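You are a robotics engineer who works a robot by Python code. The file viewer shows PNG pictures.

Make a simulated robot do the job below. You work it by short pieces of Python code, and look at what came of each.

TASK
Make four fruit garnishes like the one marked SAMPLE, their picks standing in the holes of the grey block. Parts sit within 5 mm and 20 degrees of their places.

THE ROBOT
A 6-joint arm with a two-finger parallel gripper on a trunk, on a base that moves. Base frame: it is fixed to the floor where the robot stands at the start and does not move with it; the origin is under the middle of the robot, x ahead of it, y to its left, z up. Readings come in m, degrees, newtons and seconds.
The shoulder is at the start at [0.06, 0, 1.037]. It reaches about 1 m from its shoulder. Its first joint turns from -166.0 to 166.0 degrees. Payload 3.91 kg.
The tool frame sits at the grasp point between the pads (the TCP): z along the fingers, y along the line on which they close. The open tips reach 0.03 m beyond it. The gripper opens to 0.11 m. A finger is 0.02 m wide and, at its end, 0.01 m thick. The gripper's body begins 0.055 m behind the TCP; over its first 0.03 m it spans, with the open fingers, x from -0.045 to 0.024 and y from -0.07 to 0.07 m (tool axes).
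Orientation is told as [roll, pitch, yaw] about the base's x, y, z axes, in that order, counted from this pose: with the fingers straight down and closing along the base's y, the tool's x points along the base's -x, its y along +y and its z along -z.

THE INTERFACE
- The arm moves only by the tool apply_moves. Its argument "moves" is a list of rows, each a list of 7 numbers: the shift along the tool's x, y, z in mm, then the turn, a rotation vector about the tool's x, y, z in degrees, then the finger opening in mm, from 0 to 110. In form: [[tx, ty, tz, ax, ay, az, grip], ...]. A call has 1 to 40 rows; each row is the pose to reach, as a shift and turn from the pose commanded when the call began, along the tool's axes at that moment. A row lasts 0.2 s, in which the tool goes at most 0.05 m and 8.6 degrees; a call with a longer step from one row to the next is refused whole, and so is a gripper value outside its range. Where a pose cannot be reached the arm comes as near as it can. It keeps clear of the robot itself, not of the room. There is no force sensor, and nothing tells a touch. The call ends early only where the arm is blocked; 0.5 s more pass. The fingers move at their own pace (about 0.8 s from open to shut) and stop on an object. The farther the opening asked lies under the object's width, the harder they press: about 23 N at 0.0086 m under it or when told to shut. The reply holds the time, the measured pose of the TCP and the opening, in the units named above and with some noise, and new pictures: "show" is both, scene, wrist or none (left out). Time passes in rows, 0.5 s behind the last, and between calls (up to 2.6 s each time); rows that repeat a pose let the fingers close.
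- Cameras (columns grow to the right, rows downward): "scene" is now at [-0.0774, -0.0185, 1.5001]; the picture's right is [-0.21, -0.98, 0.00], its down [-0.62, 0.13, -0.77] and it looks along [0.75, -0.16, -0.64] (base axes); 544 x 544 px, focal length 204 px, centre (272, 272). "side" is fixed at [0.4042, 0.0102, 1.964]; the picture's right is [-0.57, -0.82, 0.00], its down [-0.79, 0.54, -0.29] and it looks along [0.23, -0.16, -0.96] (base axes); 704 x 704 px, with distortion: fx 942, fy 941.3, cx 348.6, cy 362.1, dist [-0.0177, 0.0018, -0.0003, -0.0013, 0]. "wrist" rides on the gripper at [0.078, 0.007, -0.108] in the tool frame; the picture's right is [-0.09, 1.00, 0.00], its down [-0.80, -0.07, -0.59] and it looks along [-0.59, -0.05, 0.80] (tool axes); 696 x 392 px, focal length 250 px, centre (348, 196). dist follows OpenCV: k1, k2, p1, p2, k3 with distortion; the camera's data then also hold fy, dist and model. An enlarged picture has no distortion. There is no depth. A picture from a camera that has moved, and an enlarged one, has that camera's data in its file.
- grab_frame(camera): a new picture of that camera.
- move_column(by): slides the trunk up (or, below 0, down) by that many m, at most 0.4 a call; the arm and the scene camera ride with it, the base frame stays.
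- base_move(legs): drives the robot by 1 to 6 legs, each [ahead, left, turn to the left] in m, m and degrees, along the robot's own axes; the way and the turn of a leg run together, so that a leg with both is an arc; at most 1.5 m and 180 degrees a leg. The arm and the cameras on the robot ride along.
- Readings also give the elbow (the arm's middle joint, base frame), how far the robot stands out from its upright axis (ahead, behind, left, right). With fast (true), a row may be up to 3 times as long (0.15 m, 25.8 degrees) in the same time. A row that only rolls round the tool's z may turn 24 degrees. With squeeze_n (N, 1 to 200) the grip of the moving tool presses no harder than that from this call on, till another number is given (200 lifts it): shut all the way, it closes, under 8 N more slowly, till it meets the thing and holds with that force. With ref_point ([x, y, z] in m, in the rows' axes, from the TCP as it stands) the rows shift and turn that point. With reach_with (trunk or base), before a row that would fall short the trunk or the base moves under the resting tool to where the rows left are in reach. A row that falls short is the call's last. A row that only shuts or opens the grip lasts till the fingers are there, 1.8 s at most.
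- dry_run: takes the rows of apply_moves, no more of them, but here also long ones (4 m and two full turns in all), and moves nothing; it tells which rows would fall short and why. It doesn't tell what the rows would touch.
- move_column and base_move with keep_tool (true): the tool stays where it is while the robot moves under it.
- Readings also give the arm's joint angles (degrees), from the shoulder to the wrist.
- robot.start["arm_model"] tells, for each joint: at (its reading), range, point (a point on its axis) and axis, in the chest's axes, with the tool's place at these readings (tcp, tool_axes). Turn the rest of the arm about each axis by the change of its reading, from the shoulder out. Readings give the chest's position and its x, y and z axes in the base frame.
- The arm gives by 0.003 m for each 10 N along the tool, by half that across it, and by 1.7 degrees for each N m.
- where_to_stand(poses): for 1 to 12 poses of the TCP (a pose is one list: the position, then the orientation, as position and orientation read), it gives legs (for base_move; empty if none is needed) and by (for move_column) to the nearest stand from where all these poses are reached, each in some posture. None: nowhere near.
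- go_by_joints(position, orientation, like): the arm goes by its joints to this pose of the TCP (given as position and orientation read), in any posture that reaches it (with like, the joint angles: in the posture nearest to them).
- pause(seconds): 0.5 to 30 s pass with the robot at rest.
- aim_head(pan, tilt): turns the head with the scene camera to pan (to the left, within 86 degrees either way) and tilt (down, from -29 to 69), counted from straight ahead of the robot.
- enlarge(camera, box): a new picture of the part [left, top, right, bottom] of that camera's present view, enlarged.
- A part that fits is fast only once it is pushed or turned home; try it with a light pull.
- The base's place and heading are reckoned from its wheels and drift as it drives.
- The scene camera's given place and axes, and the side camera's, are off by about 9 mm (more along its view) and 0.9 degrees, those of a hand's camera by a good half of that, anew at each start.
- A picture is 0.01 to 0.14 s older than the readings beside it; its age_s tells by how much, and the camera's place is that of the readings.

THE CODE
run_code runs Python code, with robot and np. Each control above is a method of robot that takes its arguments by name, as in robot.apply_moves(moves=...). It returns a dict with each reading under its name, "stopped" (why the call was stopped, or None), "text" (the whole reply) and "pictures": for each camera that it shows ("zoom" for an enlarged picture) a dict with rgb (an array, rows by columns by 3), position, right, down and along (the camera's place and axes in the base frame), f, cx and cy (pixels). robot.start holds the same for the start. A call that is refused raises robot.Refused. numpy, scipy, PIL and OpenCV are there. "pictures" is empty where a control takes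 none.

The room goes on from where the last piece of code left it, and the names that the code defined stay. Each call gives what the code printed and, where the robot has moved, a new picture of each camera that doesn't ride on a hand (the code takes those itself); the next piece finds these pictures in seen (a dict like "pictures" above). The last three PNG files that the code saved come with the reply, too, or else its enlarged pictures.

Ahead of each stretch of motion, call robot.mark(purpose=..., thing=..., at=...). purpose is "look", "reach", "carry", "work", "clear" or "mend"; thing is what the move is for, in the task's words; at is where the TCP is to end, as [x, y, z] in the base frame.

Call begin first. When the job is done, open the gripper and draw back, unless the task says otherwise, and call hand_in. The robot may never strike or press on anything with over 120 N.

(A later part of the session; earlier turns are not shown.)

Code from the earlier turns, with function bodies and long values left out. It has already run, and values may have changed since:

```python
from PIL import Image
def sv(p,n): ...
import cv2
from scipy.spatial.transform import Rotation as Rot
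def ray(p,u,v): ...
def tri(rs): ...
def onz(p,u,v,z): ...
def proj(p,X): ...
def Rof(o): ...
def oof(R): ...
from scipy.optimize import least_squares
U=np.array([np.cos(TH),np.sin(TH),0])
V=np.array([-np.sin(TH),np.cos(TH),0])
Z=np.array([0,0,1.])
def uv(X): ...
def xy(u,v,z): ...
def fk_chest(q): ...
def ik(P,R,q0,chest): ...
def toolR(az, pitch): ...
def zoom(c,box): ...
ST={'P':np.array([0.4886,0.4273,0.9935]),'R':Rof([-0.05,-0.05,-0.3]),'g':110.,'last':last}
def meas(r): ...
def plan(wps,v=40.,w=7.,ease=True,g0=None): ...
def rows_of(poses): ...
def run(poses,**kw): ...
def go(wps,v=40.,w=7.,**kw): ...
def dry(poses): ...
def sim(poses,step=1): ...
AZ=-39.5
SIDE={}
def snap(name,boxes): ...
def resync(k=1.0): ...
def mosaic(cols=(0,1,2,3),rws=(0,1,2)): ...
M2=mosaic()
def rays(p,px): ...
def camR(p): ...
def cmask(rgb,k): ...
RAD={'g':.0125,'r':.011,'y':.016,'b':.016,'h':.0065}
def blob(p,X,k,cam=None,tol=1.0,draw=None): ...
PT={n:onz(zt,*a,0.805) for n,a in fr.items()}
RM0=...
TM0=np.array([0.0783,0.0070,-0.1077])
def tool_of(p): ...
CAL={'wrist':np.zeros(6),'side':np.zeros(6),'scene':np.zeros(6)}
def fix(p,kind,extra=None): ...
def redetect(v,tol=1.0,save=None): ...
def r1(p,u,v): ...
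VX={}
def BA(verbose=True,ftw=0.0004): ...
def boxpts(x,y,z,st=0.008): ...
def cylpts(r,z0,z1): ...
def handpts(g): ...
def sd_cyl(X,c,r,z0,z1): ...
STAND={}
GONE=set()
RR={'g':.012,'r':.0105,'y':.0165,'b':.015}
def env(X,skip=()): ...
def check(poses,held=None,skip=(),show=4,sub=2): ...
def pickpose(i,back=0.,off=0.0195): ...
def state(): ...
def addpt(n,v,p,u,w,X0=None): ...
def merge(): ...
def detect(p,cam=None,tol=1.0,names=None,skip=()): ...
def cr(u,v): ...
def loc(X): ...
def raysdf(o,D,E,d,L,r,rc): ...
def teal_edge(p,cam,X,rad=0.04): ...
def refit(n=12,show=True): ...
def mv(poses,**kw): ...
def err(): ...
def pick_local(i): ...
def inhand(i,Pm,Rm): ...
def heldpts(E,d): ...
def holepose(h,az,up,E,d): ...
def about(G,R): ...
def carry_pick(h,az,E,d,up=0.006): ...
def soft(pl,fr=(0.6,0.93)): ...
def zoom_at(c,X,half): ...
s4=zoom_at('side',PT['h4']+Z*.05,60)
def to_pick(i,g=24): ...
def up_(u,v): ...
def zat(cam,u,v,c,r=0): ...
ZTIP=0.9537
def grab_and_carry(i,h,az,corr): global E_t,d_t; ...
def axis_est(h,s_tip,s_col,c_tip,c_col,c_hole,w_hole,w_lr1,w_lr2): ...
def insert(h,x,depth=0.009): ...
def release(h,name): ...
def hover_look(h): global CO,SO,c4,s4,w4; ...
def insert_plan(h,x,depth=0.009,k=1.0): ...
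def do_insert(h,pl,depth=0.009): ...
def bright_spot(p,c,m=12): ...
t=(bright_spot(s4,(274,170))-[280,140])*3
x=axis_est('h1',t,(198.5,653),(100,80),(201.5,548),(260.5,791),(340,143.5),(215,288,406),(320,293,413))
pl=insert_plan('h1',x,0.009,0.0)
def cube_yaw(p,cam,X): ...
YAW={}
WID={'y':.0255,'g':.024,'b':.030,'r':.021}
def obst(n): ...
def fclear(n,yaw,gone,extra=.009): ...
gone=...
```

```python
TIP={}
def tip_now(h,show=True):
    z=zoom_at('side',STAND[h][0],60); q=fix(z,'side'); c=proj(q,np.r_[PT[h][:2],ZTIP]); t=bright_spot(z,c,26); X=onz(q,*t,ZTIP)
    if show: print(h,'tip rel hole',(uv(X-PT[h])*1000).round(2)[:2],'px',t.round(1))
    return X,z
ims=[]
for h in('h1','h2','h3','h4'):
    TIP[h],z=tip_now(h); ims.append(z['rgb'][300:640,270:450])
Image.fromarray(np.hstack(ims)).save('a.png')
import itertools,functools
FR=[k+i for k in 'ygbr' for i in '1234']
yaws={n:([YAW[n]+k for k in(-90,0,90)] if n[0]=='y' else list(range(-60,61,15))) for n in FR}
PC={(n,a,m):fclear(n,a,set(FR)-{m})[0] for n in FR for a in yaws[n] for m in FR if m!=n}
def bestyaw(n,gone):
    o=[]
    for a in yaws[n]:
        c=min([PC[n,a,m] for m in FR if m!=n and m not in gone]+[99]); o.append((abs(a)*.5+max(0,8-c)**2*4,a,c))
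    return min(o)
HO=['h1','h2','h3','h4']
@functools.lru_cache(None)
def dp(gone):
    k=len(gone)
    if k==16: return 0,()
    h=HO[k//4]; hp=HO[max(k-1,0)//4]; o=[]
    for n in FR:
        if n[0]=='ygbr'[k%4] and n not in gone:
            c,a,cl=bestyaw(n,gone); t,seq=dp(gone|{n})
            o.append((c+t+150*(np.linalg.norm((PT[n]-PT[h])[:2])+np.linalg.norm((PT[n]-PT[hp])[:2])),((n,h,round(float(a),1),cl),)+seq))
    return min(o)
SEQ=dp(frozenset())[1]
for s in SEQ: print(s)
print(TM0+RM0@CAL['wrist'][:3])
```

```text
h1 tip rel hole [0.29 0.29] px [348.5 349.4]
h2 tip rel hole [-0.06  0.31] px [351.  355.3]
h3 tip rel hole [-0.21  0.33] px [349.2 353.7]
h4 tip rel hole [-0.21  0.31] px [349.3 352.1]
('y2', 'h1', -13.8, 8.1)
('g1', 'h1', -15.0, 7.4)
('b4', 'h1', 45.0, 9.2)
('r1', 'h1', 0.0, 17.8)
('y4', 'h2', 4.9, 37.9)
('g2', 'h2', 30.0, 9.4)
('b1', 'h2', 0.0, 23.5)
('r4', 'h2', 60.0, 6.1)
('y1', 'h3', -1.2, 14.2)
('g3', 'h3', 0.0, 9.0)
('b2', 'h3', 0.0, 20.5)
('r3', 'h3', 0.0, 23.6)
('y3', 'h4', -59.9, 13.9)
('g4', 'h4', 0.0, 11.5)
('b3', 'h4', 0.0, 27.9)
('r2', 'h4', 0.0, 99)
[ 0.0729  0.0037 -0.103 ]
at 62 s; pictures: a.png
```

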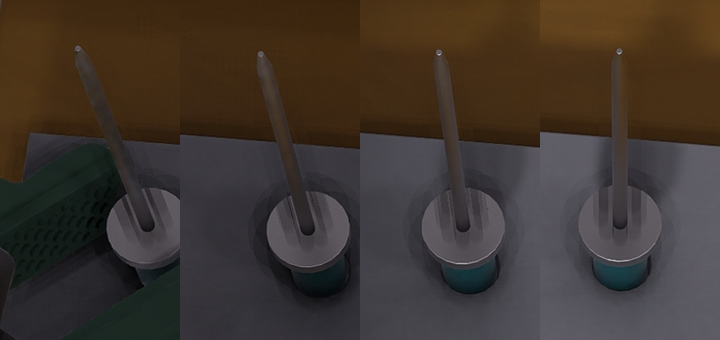

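```python
FZ={'y':.025,'g':.0245,'b':.0262,'r':.025}; HH={'y':.016,'g':.0206,'b':.0122,'r':.0183}
ZC={'y':.8707+.008,'g':.8867+.0103,'b':.9073+.0061,'r':.9195+.0092}
NAME={'y':'pineapple cube','g':'green melon ball','b':'banana slice','r':'cherry'}
def gpose(n,yaw,up=0):
    R=toolR(AZ+yaw,90); return PT[n]+Z*(FZ[n[0]]+up),R
def opening(n): return WID[n[0]]*1000+9
refit(100,False)
n,h,yaw,_=SEQ[0]; Pg,Rg=gpose(n,yaw)
pl=soft(plan([(ST['P']-ST['R'][:,2]*0.04,ST['R'],30,25),(Pg+Z*.065+U*.015+V*.015,toolR(AZ+yaw-6,80),opening(n)),(Pg+Z*.03,Rg,opening(n),25),(Pg,Rg,opening(n),16)],w=7))
print(len(pl)); check(pl,skip=(n,),show=7); sim(pl,2); dry(pl)
```

```text
15
clear: [(('fing', 'table'), 6.5, 14), (('fing', 'r1'), 9.0, 11), (('fing', 'block'), 9.8, 0), (('fing', 'pickh1'), 9.9, 0), (('fing', 'g2'), 21.9, 14), (('fing', 'b1'), 24.2, 11), (('fing', 'y4'), 28.0, 11)]
q end [11. 30.  0. 96. -0. 54. 42.] max step [ 2.6  3.3  0.   1.5 11.   4.1 11. ] min|j6| 46.0
0 [0.7683 0.5251 0.8889] [  4.  42.   0.  96. -79.  49. 126.] 0.0
2 [0.734  0.5329 0.9081] [  1.  37.   0.  98. -68.  48. 117.] 0.0
4 [0.6968 0.5235 0.9172] [  1.  30.   0.  98. -47.  46.  96.] 0.0
6 [0.6619 0.5086 0.9228] [  3.  26.   0.  97. -25.  49.  74.] 0.0
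8 [0.6353 0.4929 0.9234] [ 7. 24.  0. 94. -8. 57. 56.] 0.0
10 [0.6227 0.4797 0.8811] [11. 28.  0. 94. -0. 58. 42.] 0.0
12 [0.6227 0.4797 0.8619] [11. 30.  0. 96. -0. 55. 42.] 0.0
14 [0.6227 0.4797 0.8595] [11. 30.  0. 96. -0. 54. 42.] 0.0
every row is in reach
at 62 s; pictures: scene, side
```

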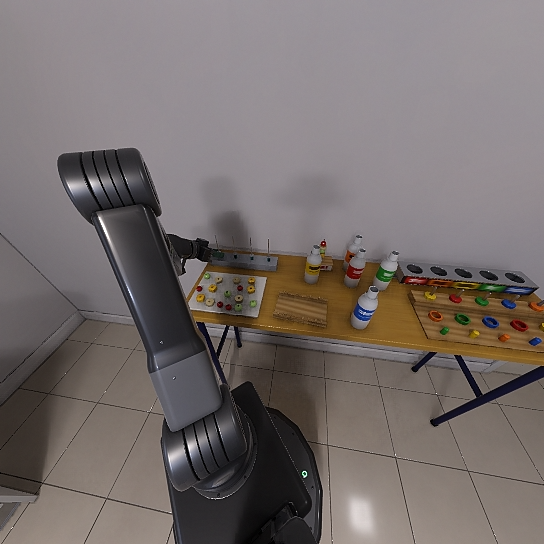

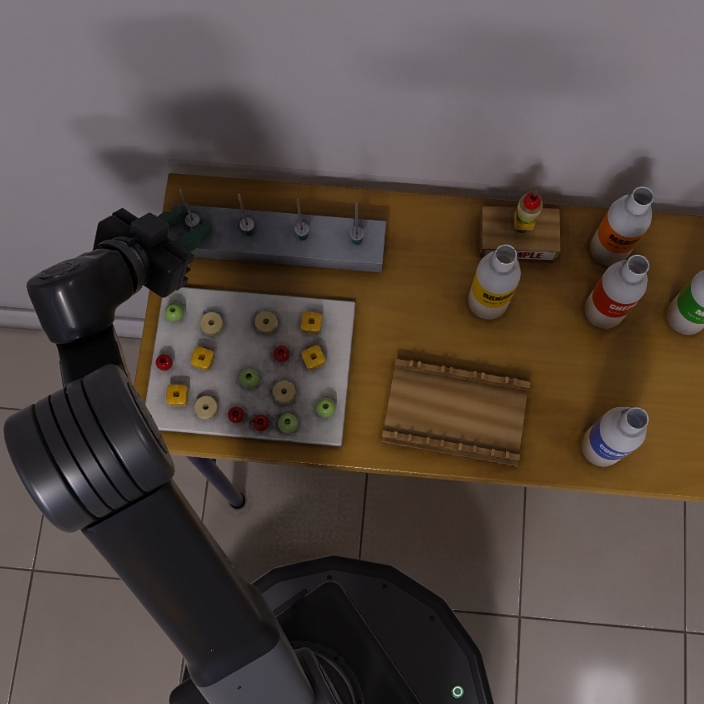

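```python
def cam_at(p,P,R):
    q=dict(p); d=CAL['wrist']; q['position']=P+R@(TM0+RM0@d[:3]); Rn=R@RM0@Rot.from_rotvec(d[3:]).as_matrix(); q['right'],q['down'],q['along']=Rn.T; return q
CT=TM0+RM0@CAL['wrist'][:3]; CR=RM0@Rot.from_rotvec(CAL['wrist'][3:]).as_matrix()
def locate(n,save='a.png'):
    M=mosaic((0,1,2,3),(0,1)); cam=cam_at(M,ST['P'],ST['R']); dr=M['rgb'].copy(); ob={}
    zc=zoom('wrist',[266,85,440,183]); dz=zc['rgb'].copy()
    b=blob(zc,PT[n],n[0],cam_at(zc,ST['P'],ST['R']),0.5,dz)
    fp=np.array([proj(cam,ST['P']+ST['R']@x) for x in handpts(ST['g'])]); fm=np.zeros(dr.shape[:2],np.uint8); k=len(fp)//2
    for part in(fp[:k],fp[k:]): cv2.fillConvexPoly(fm,cv2.convexHull(part.astype(np.int32)),1)
    fm[784:]=1; dt=cv2.distanceTransform(1-fm,cv2.DIST_L2,5)
    for m in FR:
        if m in GONE or m==n: continue
        dd=(PT[m]-cam['position'])@cam['along']
        if dd<=0: continue
        c=proj(cam,PT[m]); 
        if not(0<c[0]<2784 and 0<c[1]<784) or dt[int(c[1]),int(c[0])]<RAD[m[0]]*1000/dd*1.15: continue
        o=blob(M,PT[m],m[0],cam,0.4,dr)
        if o: ob[m]=o[0]
    if b: ob[n]=b[0]
    def f(x):
        P=ST['P']+ST['R']@x[:3]/1000; R=ST['R']@Rot.from_rotvec(np.radians(x[3:])).as_matrix(); o=P+R@CT; Rc=R@CR
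        return np.r_[np.concatenate([np.cross((PT[m]-o)@Rc,d)/(.00015 if m==n else .0003) for m,d in ob.items()]),x/[1,1,1,.25,.25,.25]]
    s=least_squares(f,np.zeros(6),loss='soft_l1',f_scale=1.5); x=s.x
    P=ST['P']+ST['R']@x[:3]/1000; R=ST['R']@Rot.from_rotvec(np.radians(x[3:])).as_matrix(); F=R.T@(PT[n]-P)
    print('seen',list(ob),'pose err tool',x.round(2),'rms',np.sqrt(np.mean(s.fun**2)).round(2),'| fruit in tool mm',(F*1000).round(2))
    if b:
        d=CR@b[0]; Fd=CT+d*(F[2]-CT[2])/d[2]; print(' direct',(Fd*1000).round(2),'size',round(b[1]*np.linalg.norm(F-CT)*2000,1)); F=Fd
    Image.fromarray(np.vstack([cv2.resize(dr[:784],(1392,392),interpolation=cv2.INTER_AREA),np.hstack([dz,zc['rgb']])])).save(save)
    return F,(P,R),zc
robot.mark(purpose='reach',thing=NAME[n[0]],at=list(Pg))
r=mv(pl)
F,TP,zc=locate(n)
```

```text
t 65.5 rows 15 tcp uvz [0.6238 0.4795 0.8588] err mm [ 1.1 -0.2 -0.7] deg [ 0.05  0.19 -0.3 ] w 0.0347 q [10.7, 29.9, 0.0, 95.5, 0.1, 54.6, 42.7] chest z 0.9167  
 cam-tool [0.6223 0.4805 0.8608] err mm [-0.35  0.81  1.33] deg [ 0.05  0.15 -0.25]
seen ['y4', 'g2', 'g3', 'g4', 'b3', 'b4', 'r1', 'r3', 'r4'] pose err tool [-0.05  0.29 -0.17  0.05 -0.08  0.2 ] rms 0.58 | fruit in tool mm [ 0.08 -0.27 25.17]
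at 66 s; pictures: scene, side, a.png
```

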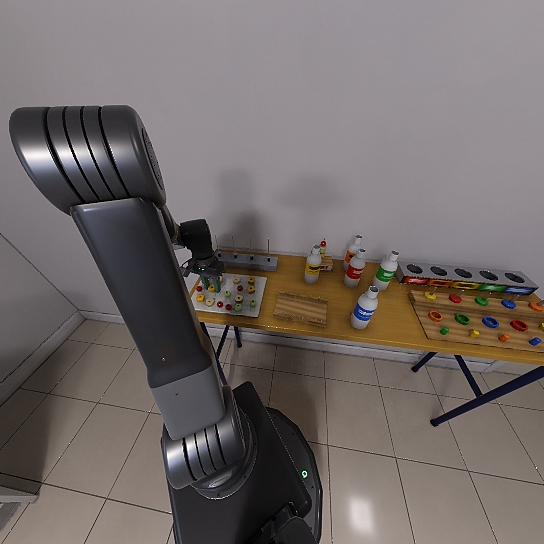

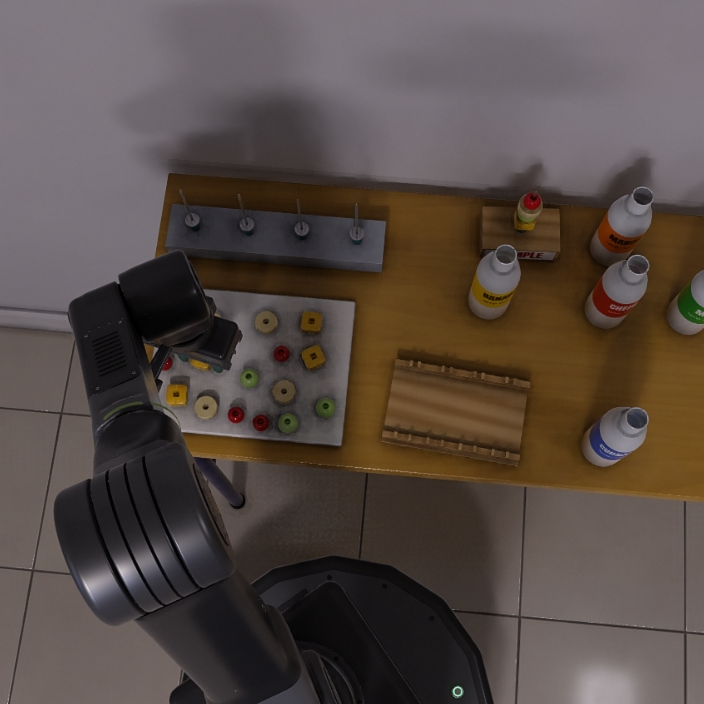

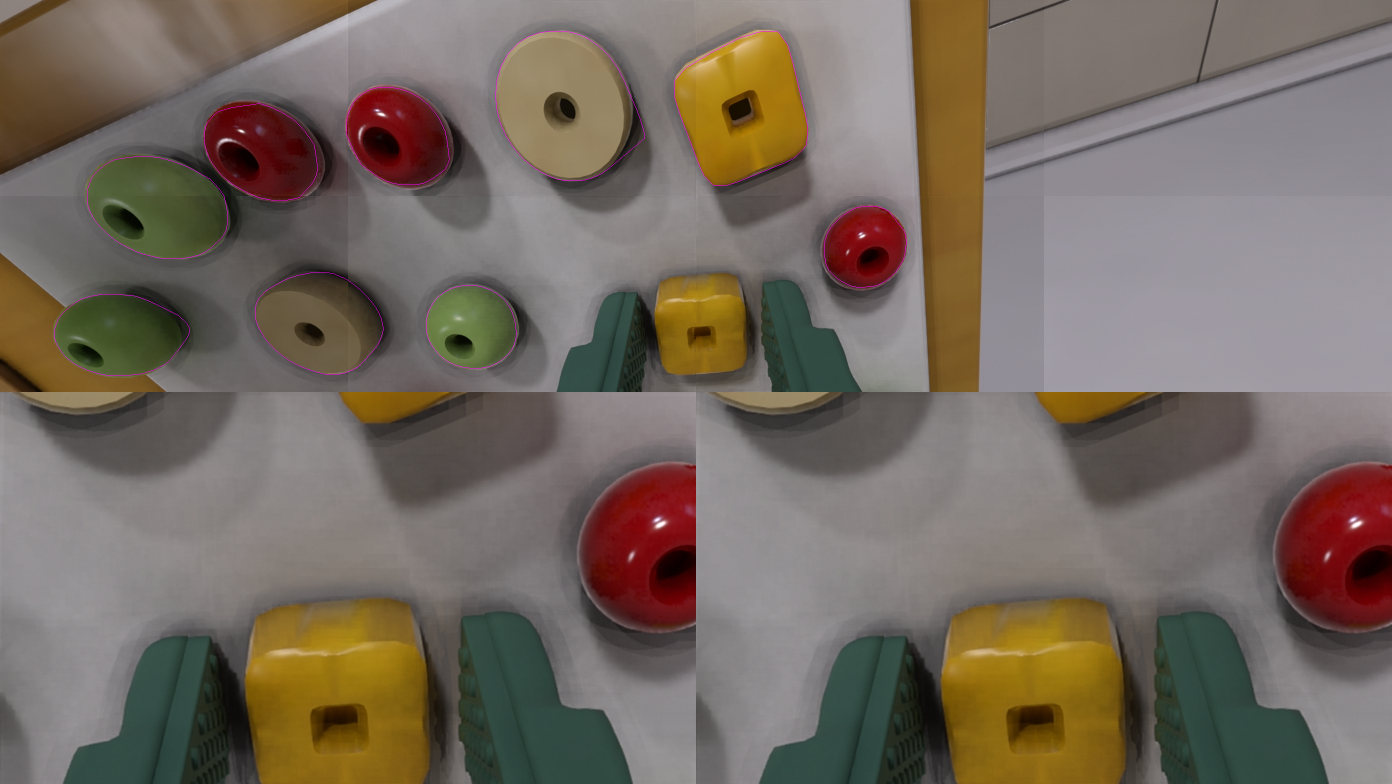

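```python
ZB=[266,120,440,218]
RT=toolR(AZ-1,90)
def tpose(n,h,F,zc_):
    F=np.array([F[0],0,F[2]]); return np.r_[TIP[h][:2],zc_]-RT@F,RT
def fruitpts(n,F):
    t=np.linspace(0,2*np.pi,16,endpoint=False); r=RR[n[0]]
    return np.array([[F[0]+r*np.cos(a),r*np.sin(a),F[2]+z] for a in t for z in(-HH[n[0]]/2,HH[n[0]]/2)])
def carry_fruit(n,h,F,gap=.005):
    Ph,_=tpose(n,h,F,ZTIP+gap+HH[n[0]]/2); P0=ST['P']; u0,uh=uv(P0),uv(Ph)
    dv=(uh-u0)[:2]; L=np.linalg.norm(dv); near=uh[:2]-dv/L*min(0.05,L*.45)
    mid=ST['R']@Rot.from_rotvec(0.85*Rot.from_matrix(ST['R'].T@RT).as_rotvec()).as_matrix()
    return soft(plan([(P0+Z*.032,ST['R'],0,24),(xy(*near,uh[2]+.003),mid,0),(Ph,RT,0,28)],v=42,w=7.5))
def grip_carry(n,h,F,corr=None):
    rows=[(ST['P'],ST['R'],0)]
    if corr is not None: rows=[(ST['P']+corr,ST['R'],ST['g']),(ST['P']+corr,ST['R'],0)]
    r=mv(rows,squeeze_n=15); zg=zoom('wrist',ZB)
    assert abs(r['width']-WID[n[0]])<0.004,r['width']
    GONE.add(n); pl=carry_fruit(n,h,F); check(pl,fruitpts(n,F),show=5)
    robot.mark(purpose='carry',thing=NAME[n[0]],at=list(tpose(n,h,F,ZC[n[0]])[0]))
    r=mv(pl); return zg
def hover2(n,h,pre=()):
    global wh,ch_,sh
    wh=zoom('wrist',ZB); wf=zoom('wrist',[266,40,440,138]); ch_=zoom_at('scene',np.r_[TIP[h][:2],ZTIP-.02],26); sh=zoom_at('side',np.r_[TIP[h][:2],ZTIP-.02],60)
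    ims=[p['rgb'] for p in pre]+[wh['rgb'],wf['rgb']]
    while len(ims)<4: ims.append(np.zeros_like(ims[0]))
    Image.fromarray(np.vstack([np.hstack(ims[:2]),np.hstack(ims[2:4])])).save('a.png')
    Image.fromarray(np.hstack([cv2.resize(ch_['rgb'],(704,704),interpolation=cv2.INTER_CUBIC),sh['rgb']])).save('b.png')
z0=zoom('wrist',ZB)
zg=grip_carry(n,h,F); hover2(n,h,(z0,zg))
```

```text
t 66.5 rows 1 tcp uvz [0.624  0.48   0.8584] err mm [ 1.3  0.3 -1.1] deg [ 0.02 -0.32 -0.3 ] w 0.0243 q [10.6, 29.9, 0.0, 95.7, -0.1, 54.1, 42.9] chest z 0.9167  
 cam-tool [0.6228 0.4808 0.8601] err mm [0.12 1.13 0.66] deg [ 0.11 -0.21 -0.26]
clear: [(('held', 'pickh1'), 7.5, 7), (('fing', 'pickh1'), 8.2, 10), (('held', 'table'), 8.9, 0), (('fing', 'table'), 12.1, 0), (('held', 'b1'), 16.6, 0)]
q end [16. 42.  0. 51. -0. 87. 24.] max step [1.3 3.7 0.  9.1 0.1 6.2 3.7] min|j6| 54.0
t 69.2 rows 11 tcp uvz [0.7944 0.5079 0.9907] err mm [-0.8 -0.1 -1.2] deg [-0.  -0.1 -0.2] w 0.0243 q [16.1, 42.3, 0.0, 51.2, 0.0, 86.5, 24.4] chest z 0.9167  
 cam-tool [0.7956 0.5078 0.9919] err mm [ 0.36 -0.24  0.02] deg [-0.02  0.15 -0.26]
at 69 s; pictures: scene, side, a.png, b.png
```

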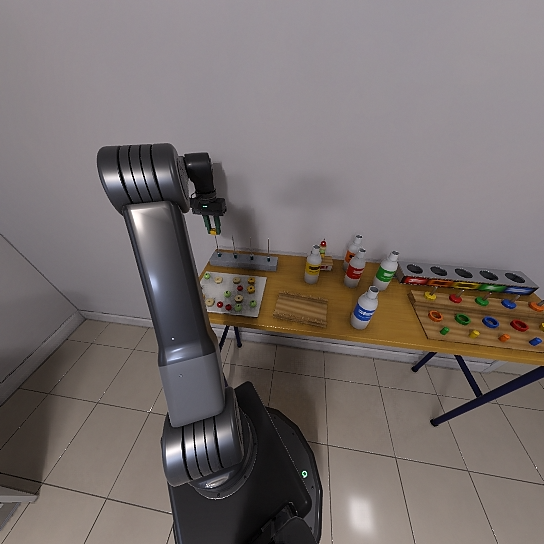

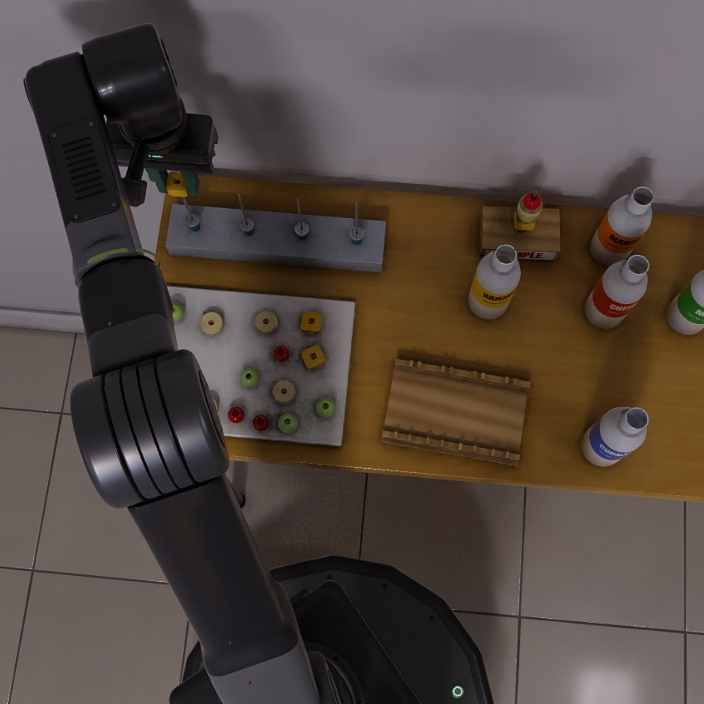

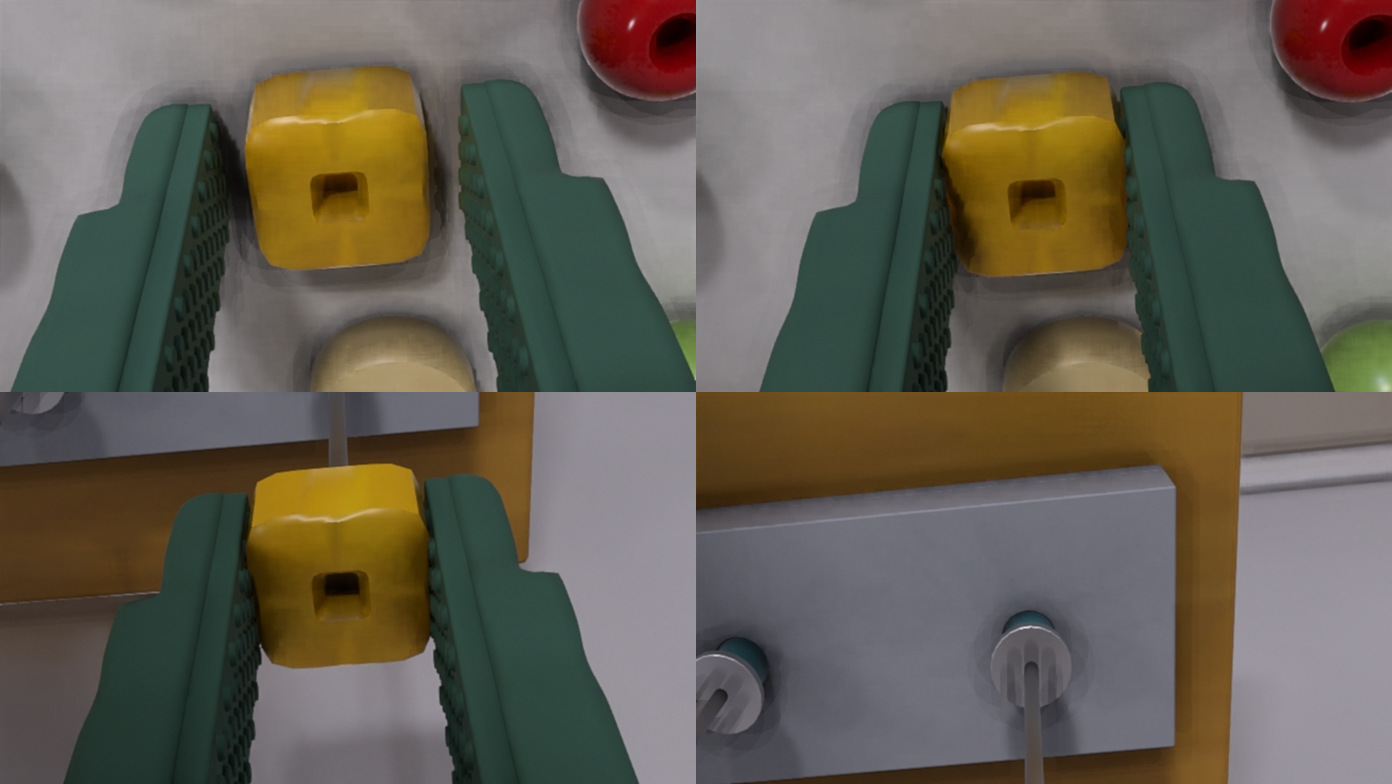

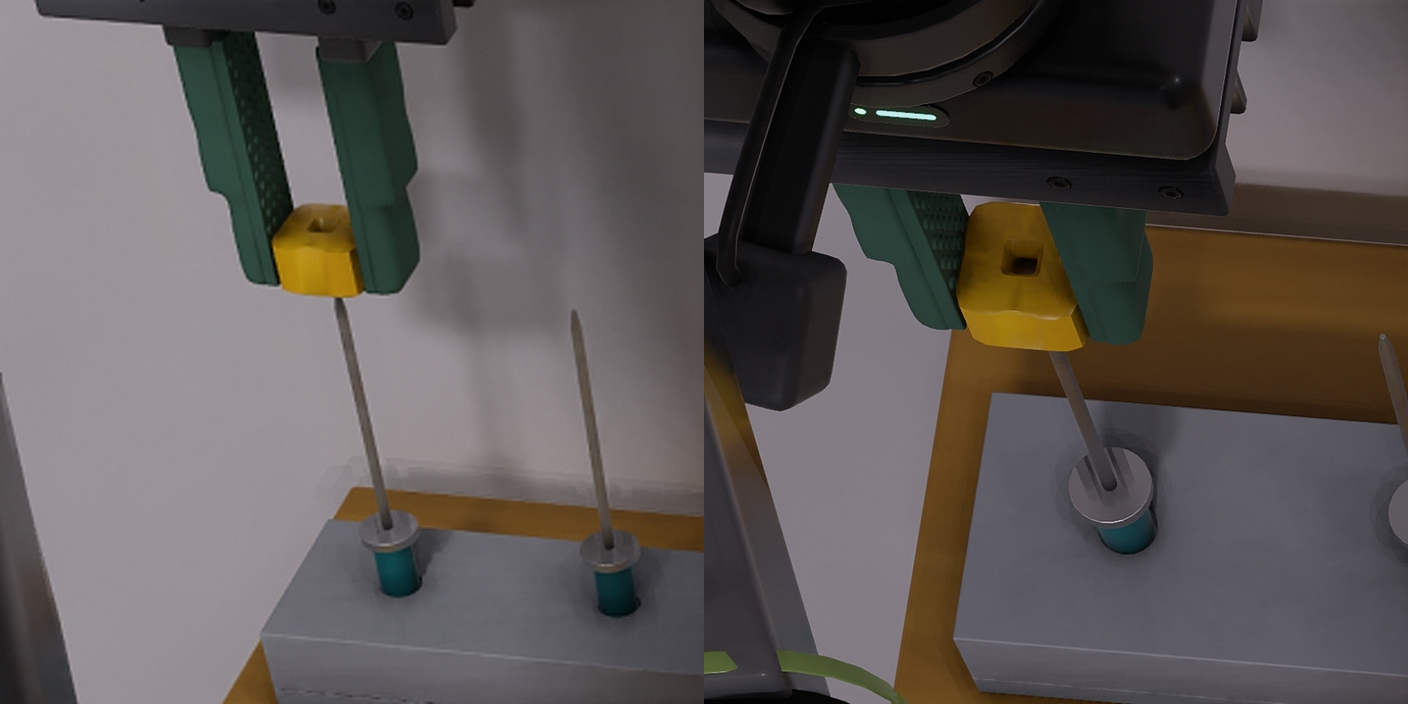

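```python
def mouth_est(n,h,s=None,c=None,w=None,gap=.005):
    X0=np.r_[TIP[h][:2],ZTIP+gap+HH[n[0]]]; rs=[]
    if s is not None: rs.append(ray(fix(sh,'side'),*s)); print('side',uv(onz(fix(sh,'side'),*s,X0[2])-X0)[:2]*1000)
    if c is not None: print('scene',uv(onz(fix(ch_,'scene'),c[0]*544/704,c[1]*544/704,X0[2])-X0)[:2]*1000)
    if w is not None: q=cam_at(wh,ST['P'],ST['R']); print('wrist',uv(onz(q,*w,X0[2])-X0)[:2]*1000)
mouth_est(n,h,(317.5,258),(322,225),(341,203))
print('pre-grasp mouth',uv(onz(cam_at(z0,*TP),339.5,197,PT[n][2]+.008)-PT[n])*1000)
wf=zoom('wrist',[266,40,440,138]); print('collar pred',proj(cam_at(wf,ST['P'],ST['R']),np.r_[TIP[h][:2],.8706]),'obs',(1031.5-696,667-392))
print('scene other tip',proj(fix(ch_,'scene'),TIP['h2'])*704/544)
```

```text
side [0.4013 0.0218]
scene [1.2387 0.7918]
wrist [ 0.5996 -0.1664]
pre-grasp mouth [-0.3925  0.0781  8.    ]
collar pred [335.2483 275.516 ] obs (335.5, 275)
scene other tip [573.4591 311.4581]
at 69 s; pictures: 260_zoom.png
```

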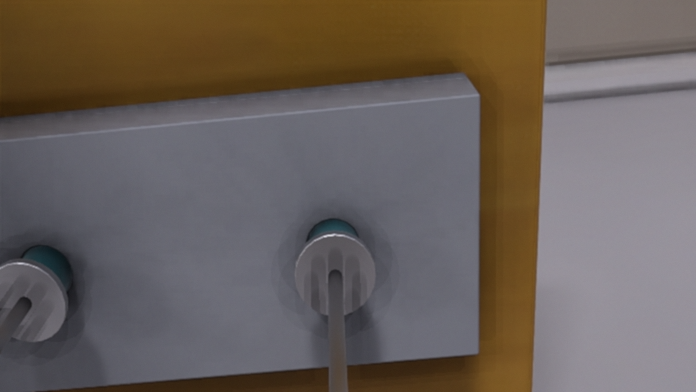

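```python
P=ST['P']-U*0.0004
r=mv([(P-Z*a,RT,0) for a in (.002,.006,.011,.017,.024,.031,.034)])
prev=wh; hover2(n,h,(prev,))
print('exp tip',proj(cam_at(wh,ST['P'],ST['R']),TIP[h]),proj(fix(sh,'side'),TIP[h]),'mouth side',proj(fix(sh,'side'),np.r_[TIP[h][:2],ZTIP+.021-.034]))
```

```text
t 70.9 rows 7 tcp uvz [0.7947 0.508  0.9574] err mm [-0.2 -0.  -0.5] deg [ 0.   0.  -0.2] w 0.0243 q [16.2, 43.3, 0.0, 54.8, 0.0, 81.9, 24.4] chest z 0.9167  
 cam-tool [0.7951 0.5076 0.9578] err mm [ 0.27 -0.45 -0.11] deg [ 0.04  0.25 -0.21]
exp tip [343.4778 254.1461] [336.547  308.2668] mouth side [348.0866 337.3906]
at 71 s; pictures: scene, side, a.png, b.png
```

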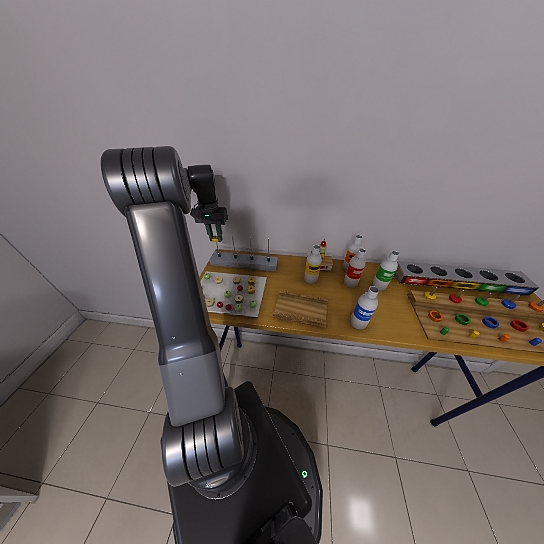

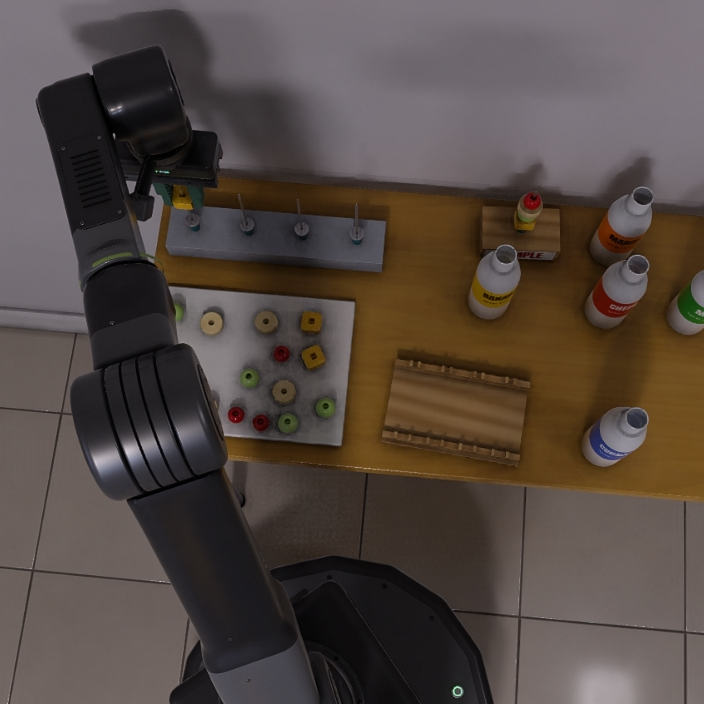

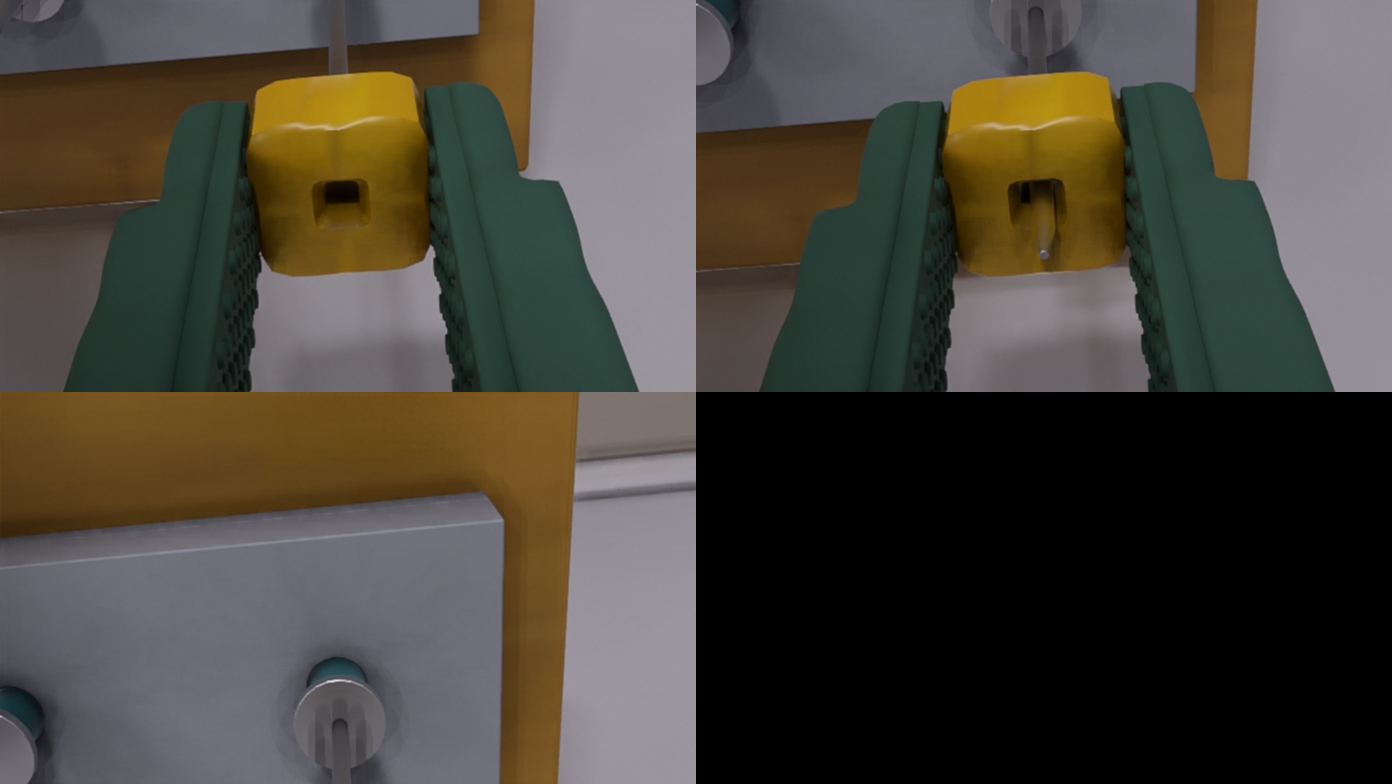

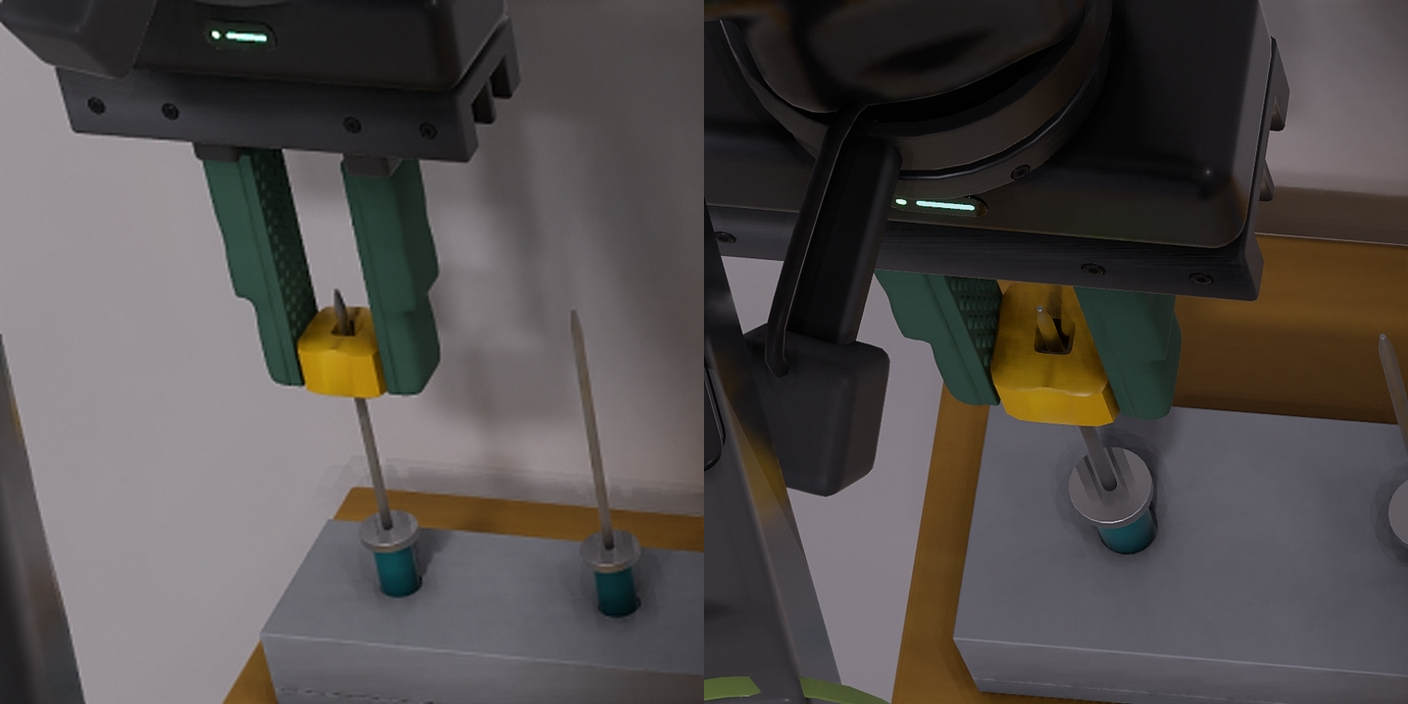

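```python
P=ST['P']+V*0.0003; zs_=ZC['y']+F[2]; d0=P[2]-zs_; print(d0)
r=mv([(P-Z*a,RT,0) for a in (.008,.022,.036,d0-.008,d0-.003,d0,d0+.0015,d0+.002)])
prev=wh; hover2(n,h,(prev,))
print('mouth side',proj(fix(sh,'side'),np.r_[TIP[h][:2],ZC['y']+.008]),'scene',proj(fix(ch_,'scene'),np.r_[TIP[h][:2],ZC['y']+.008])*704/544)
```

```text
0.05399999999999994
t 72.9 rows 8 tcp uvz [0.795  0.5074 0.9024] err mm [ 0.2 -0.9  0.5] deg [-0.1 -0.1 -0.2] w 0.0243 q [16.1, 46.0, 0.0, 59.3, -0.1, 74.7, 24.5] chest z 0.9167  
 cam-tool [0.7962 0.5081 0.9033] err mm [ 1.36 -0.19  1.38] deg [-0.1   0.05 -0.23]
mouth side [393.415  451.7919] scene [378.6892 484.0912]
at 73 s; pictures: scene, side, a.png, b.png
```

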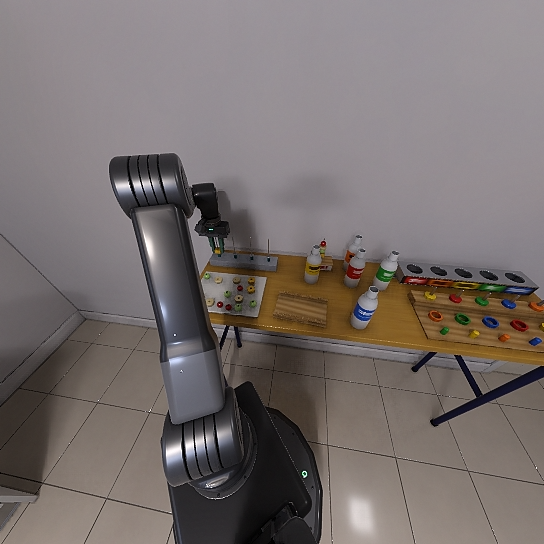

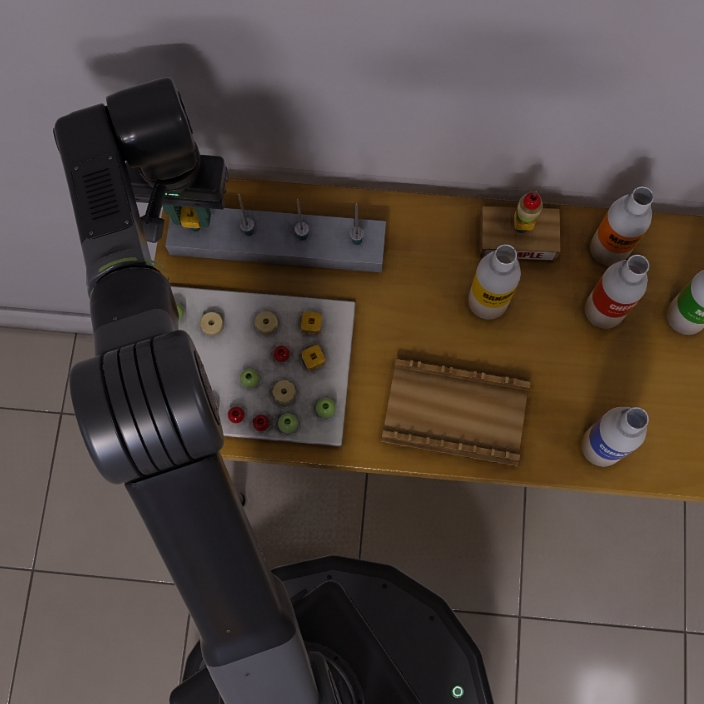

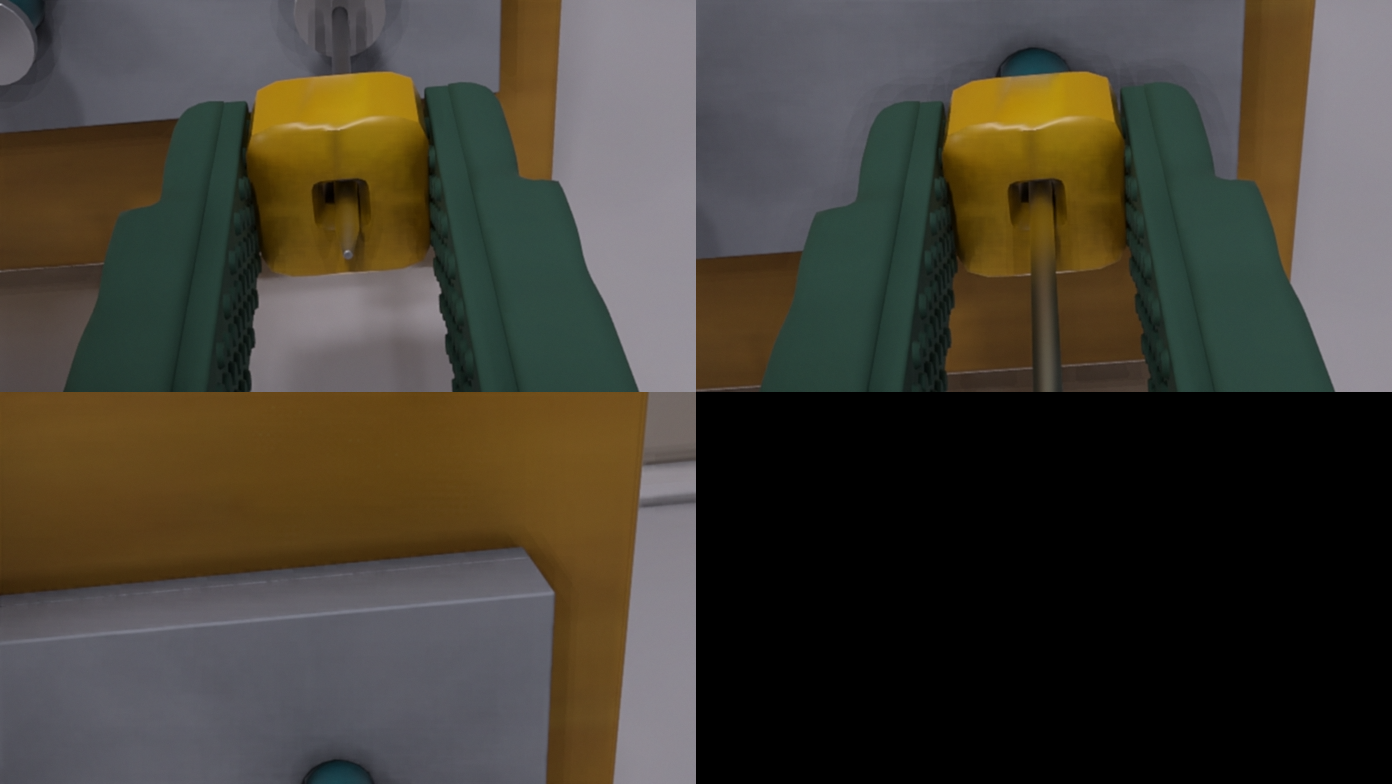

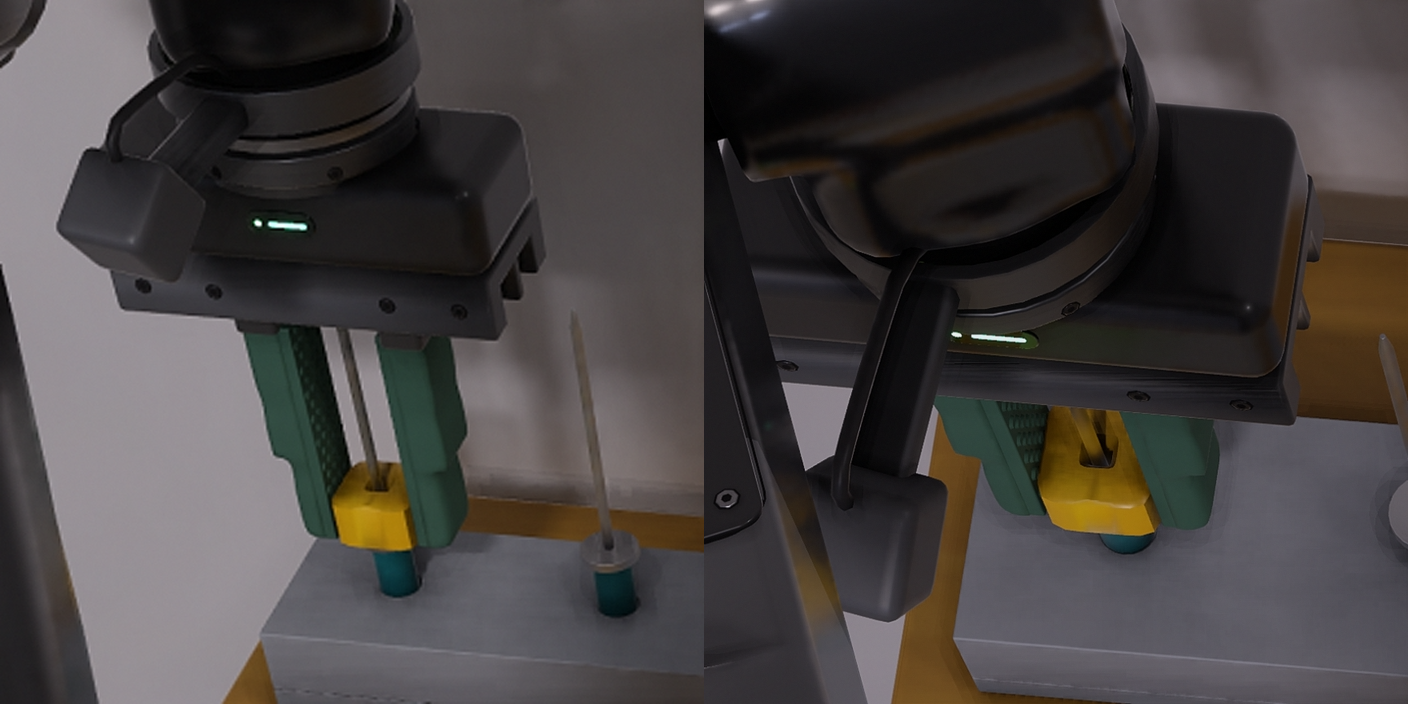

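```python
robot.mark(purpose='work',thing='pineapple cube',at=list(ST['P']+Z*.006))
Pseat=ST['P'].copy(); prev=wh; prevc=ch_
r=mv([(Pseat+Z*a,RT,0) for a in (.003,.006)])
hover2(n,h,(prev,))
Image.fromarray(np.hstack([cv2.resize(p['rgb'][300:500,220:380],(640,800),interpolation=cv2.INTER_CUBIC) for p in (prevc,ch_)])).save('c.png')
```

```text
t 73.6 rows 2 tcp uvz [0.7963 0.507  0.9089] err mm [ 1.4 -1.3  1. ] deg [-0.  -0.1 -0.2] w 0.0243 q [16.2, 45.7, 0.0, 58.9, 0.0, 75.3, 24.4] chest z 0.9167  
 cam-tool [0.7963 0.5076 0.9073] err mm [ 1.43 -0.66 -0.54] deg [-0.04  0.13 -0.23]
at 74 s; pictures: scene, side, a.png, b.png, c.png
```

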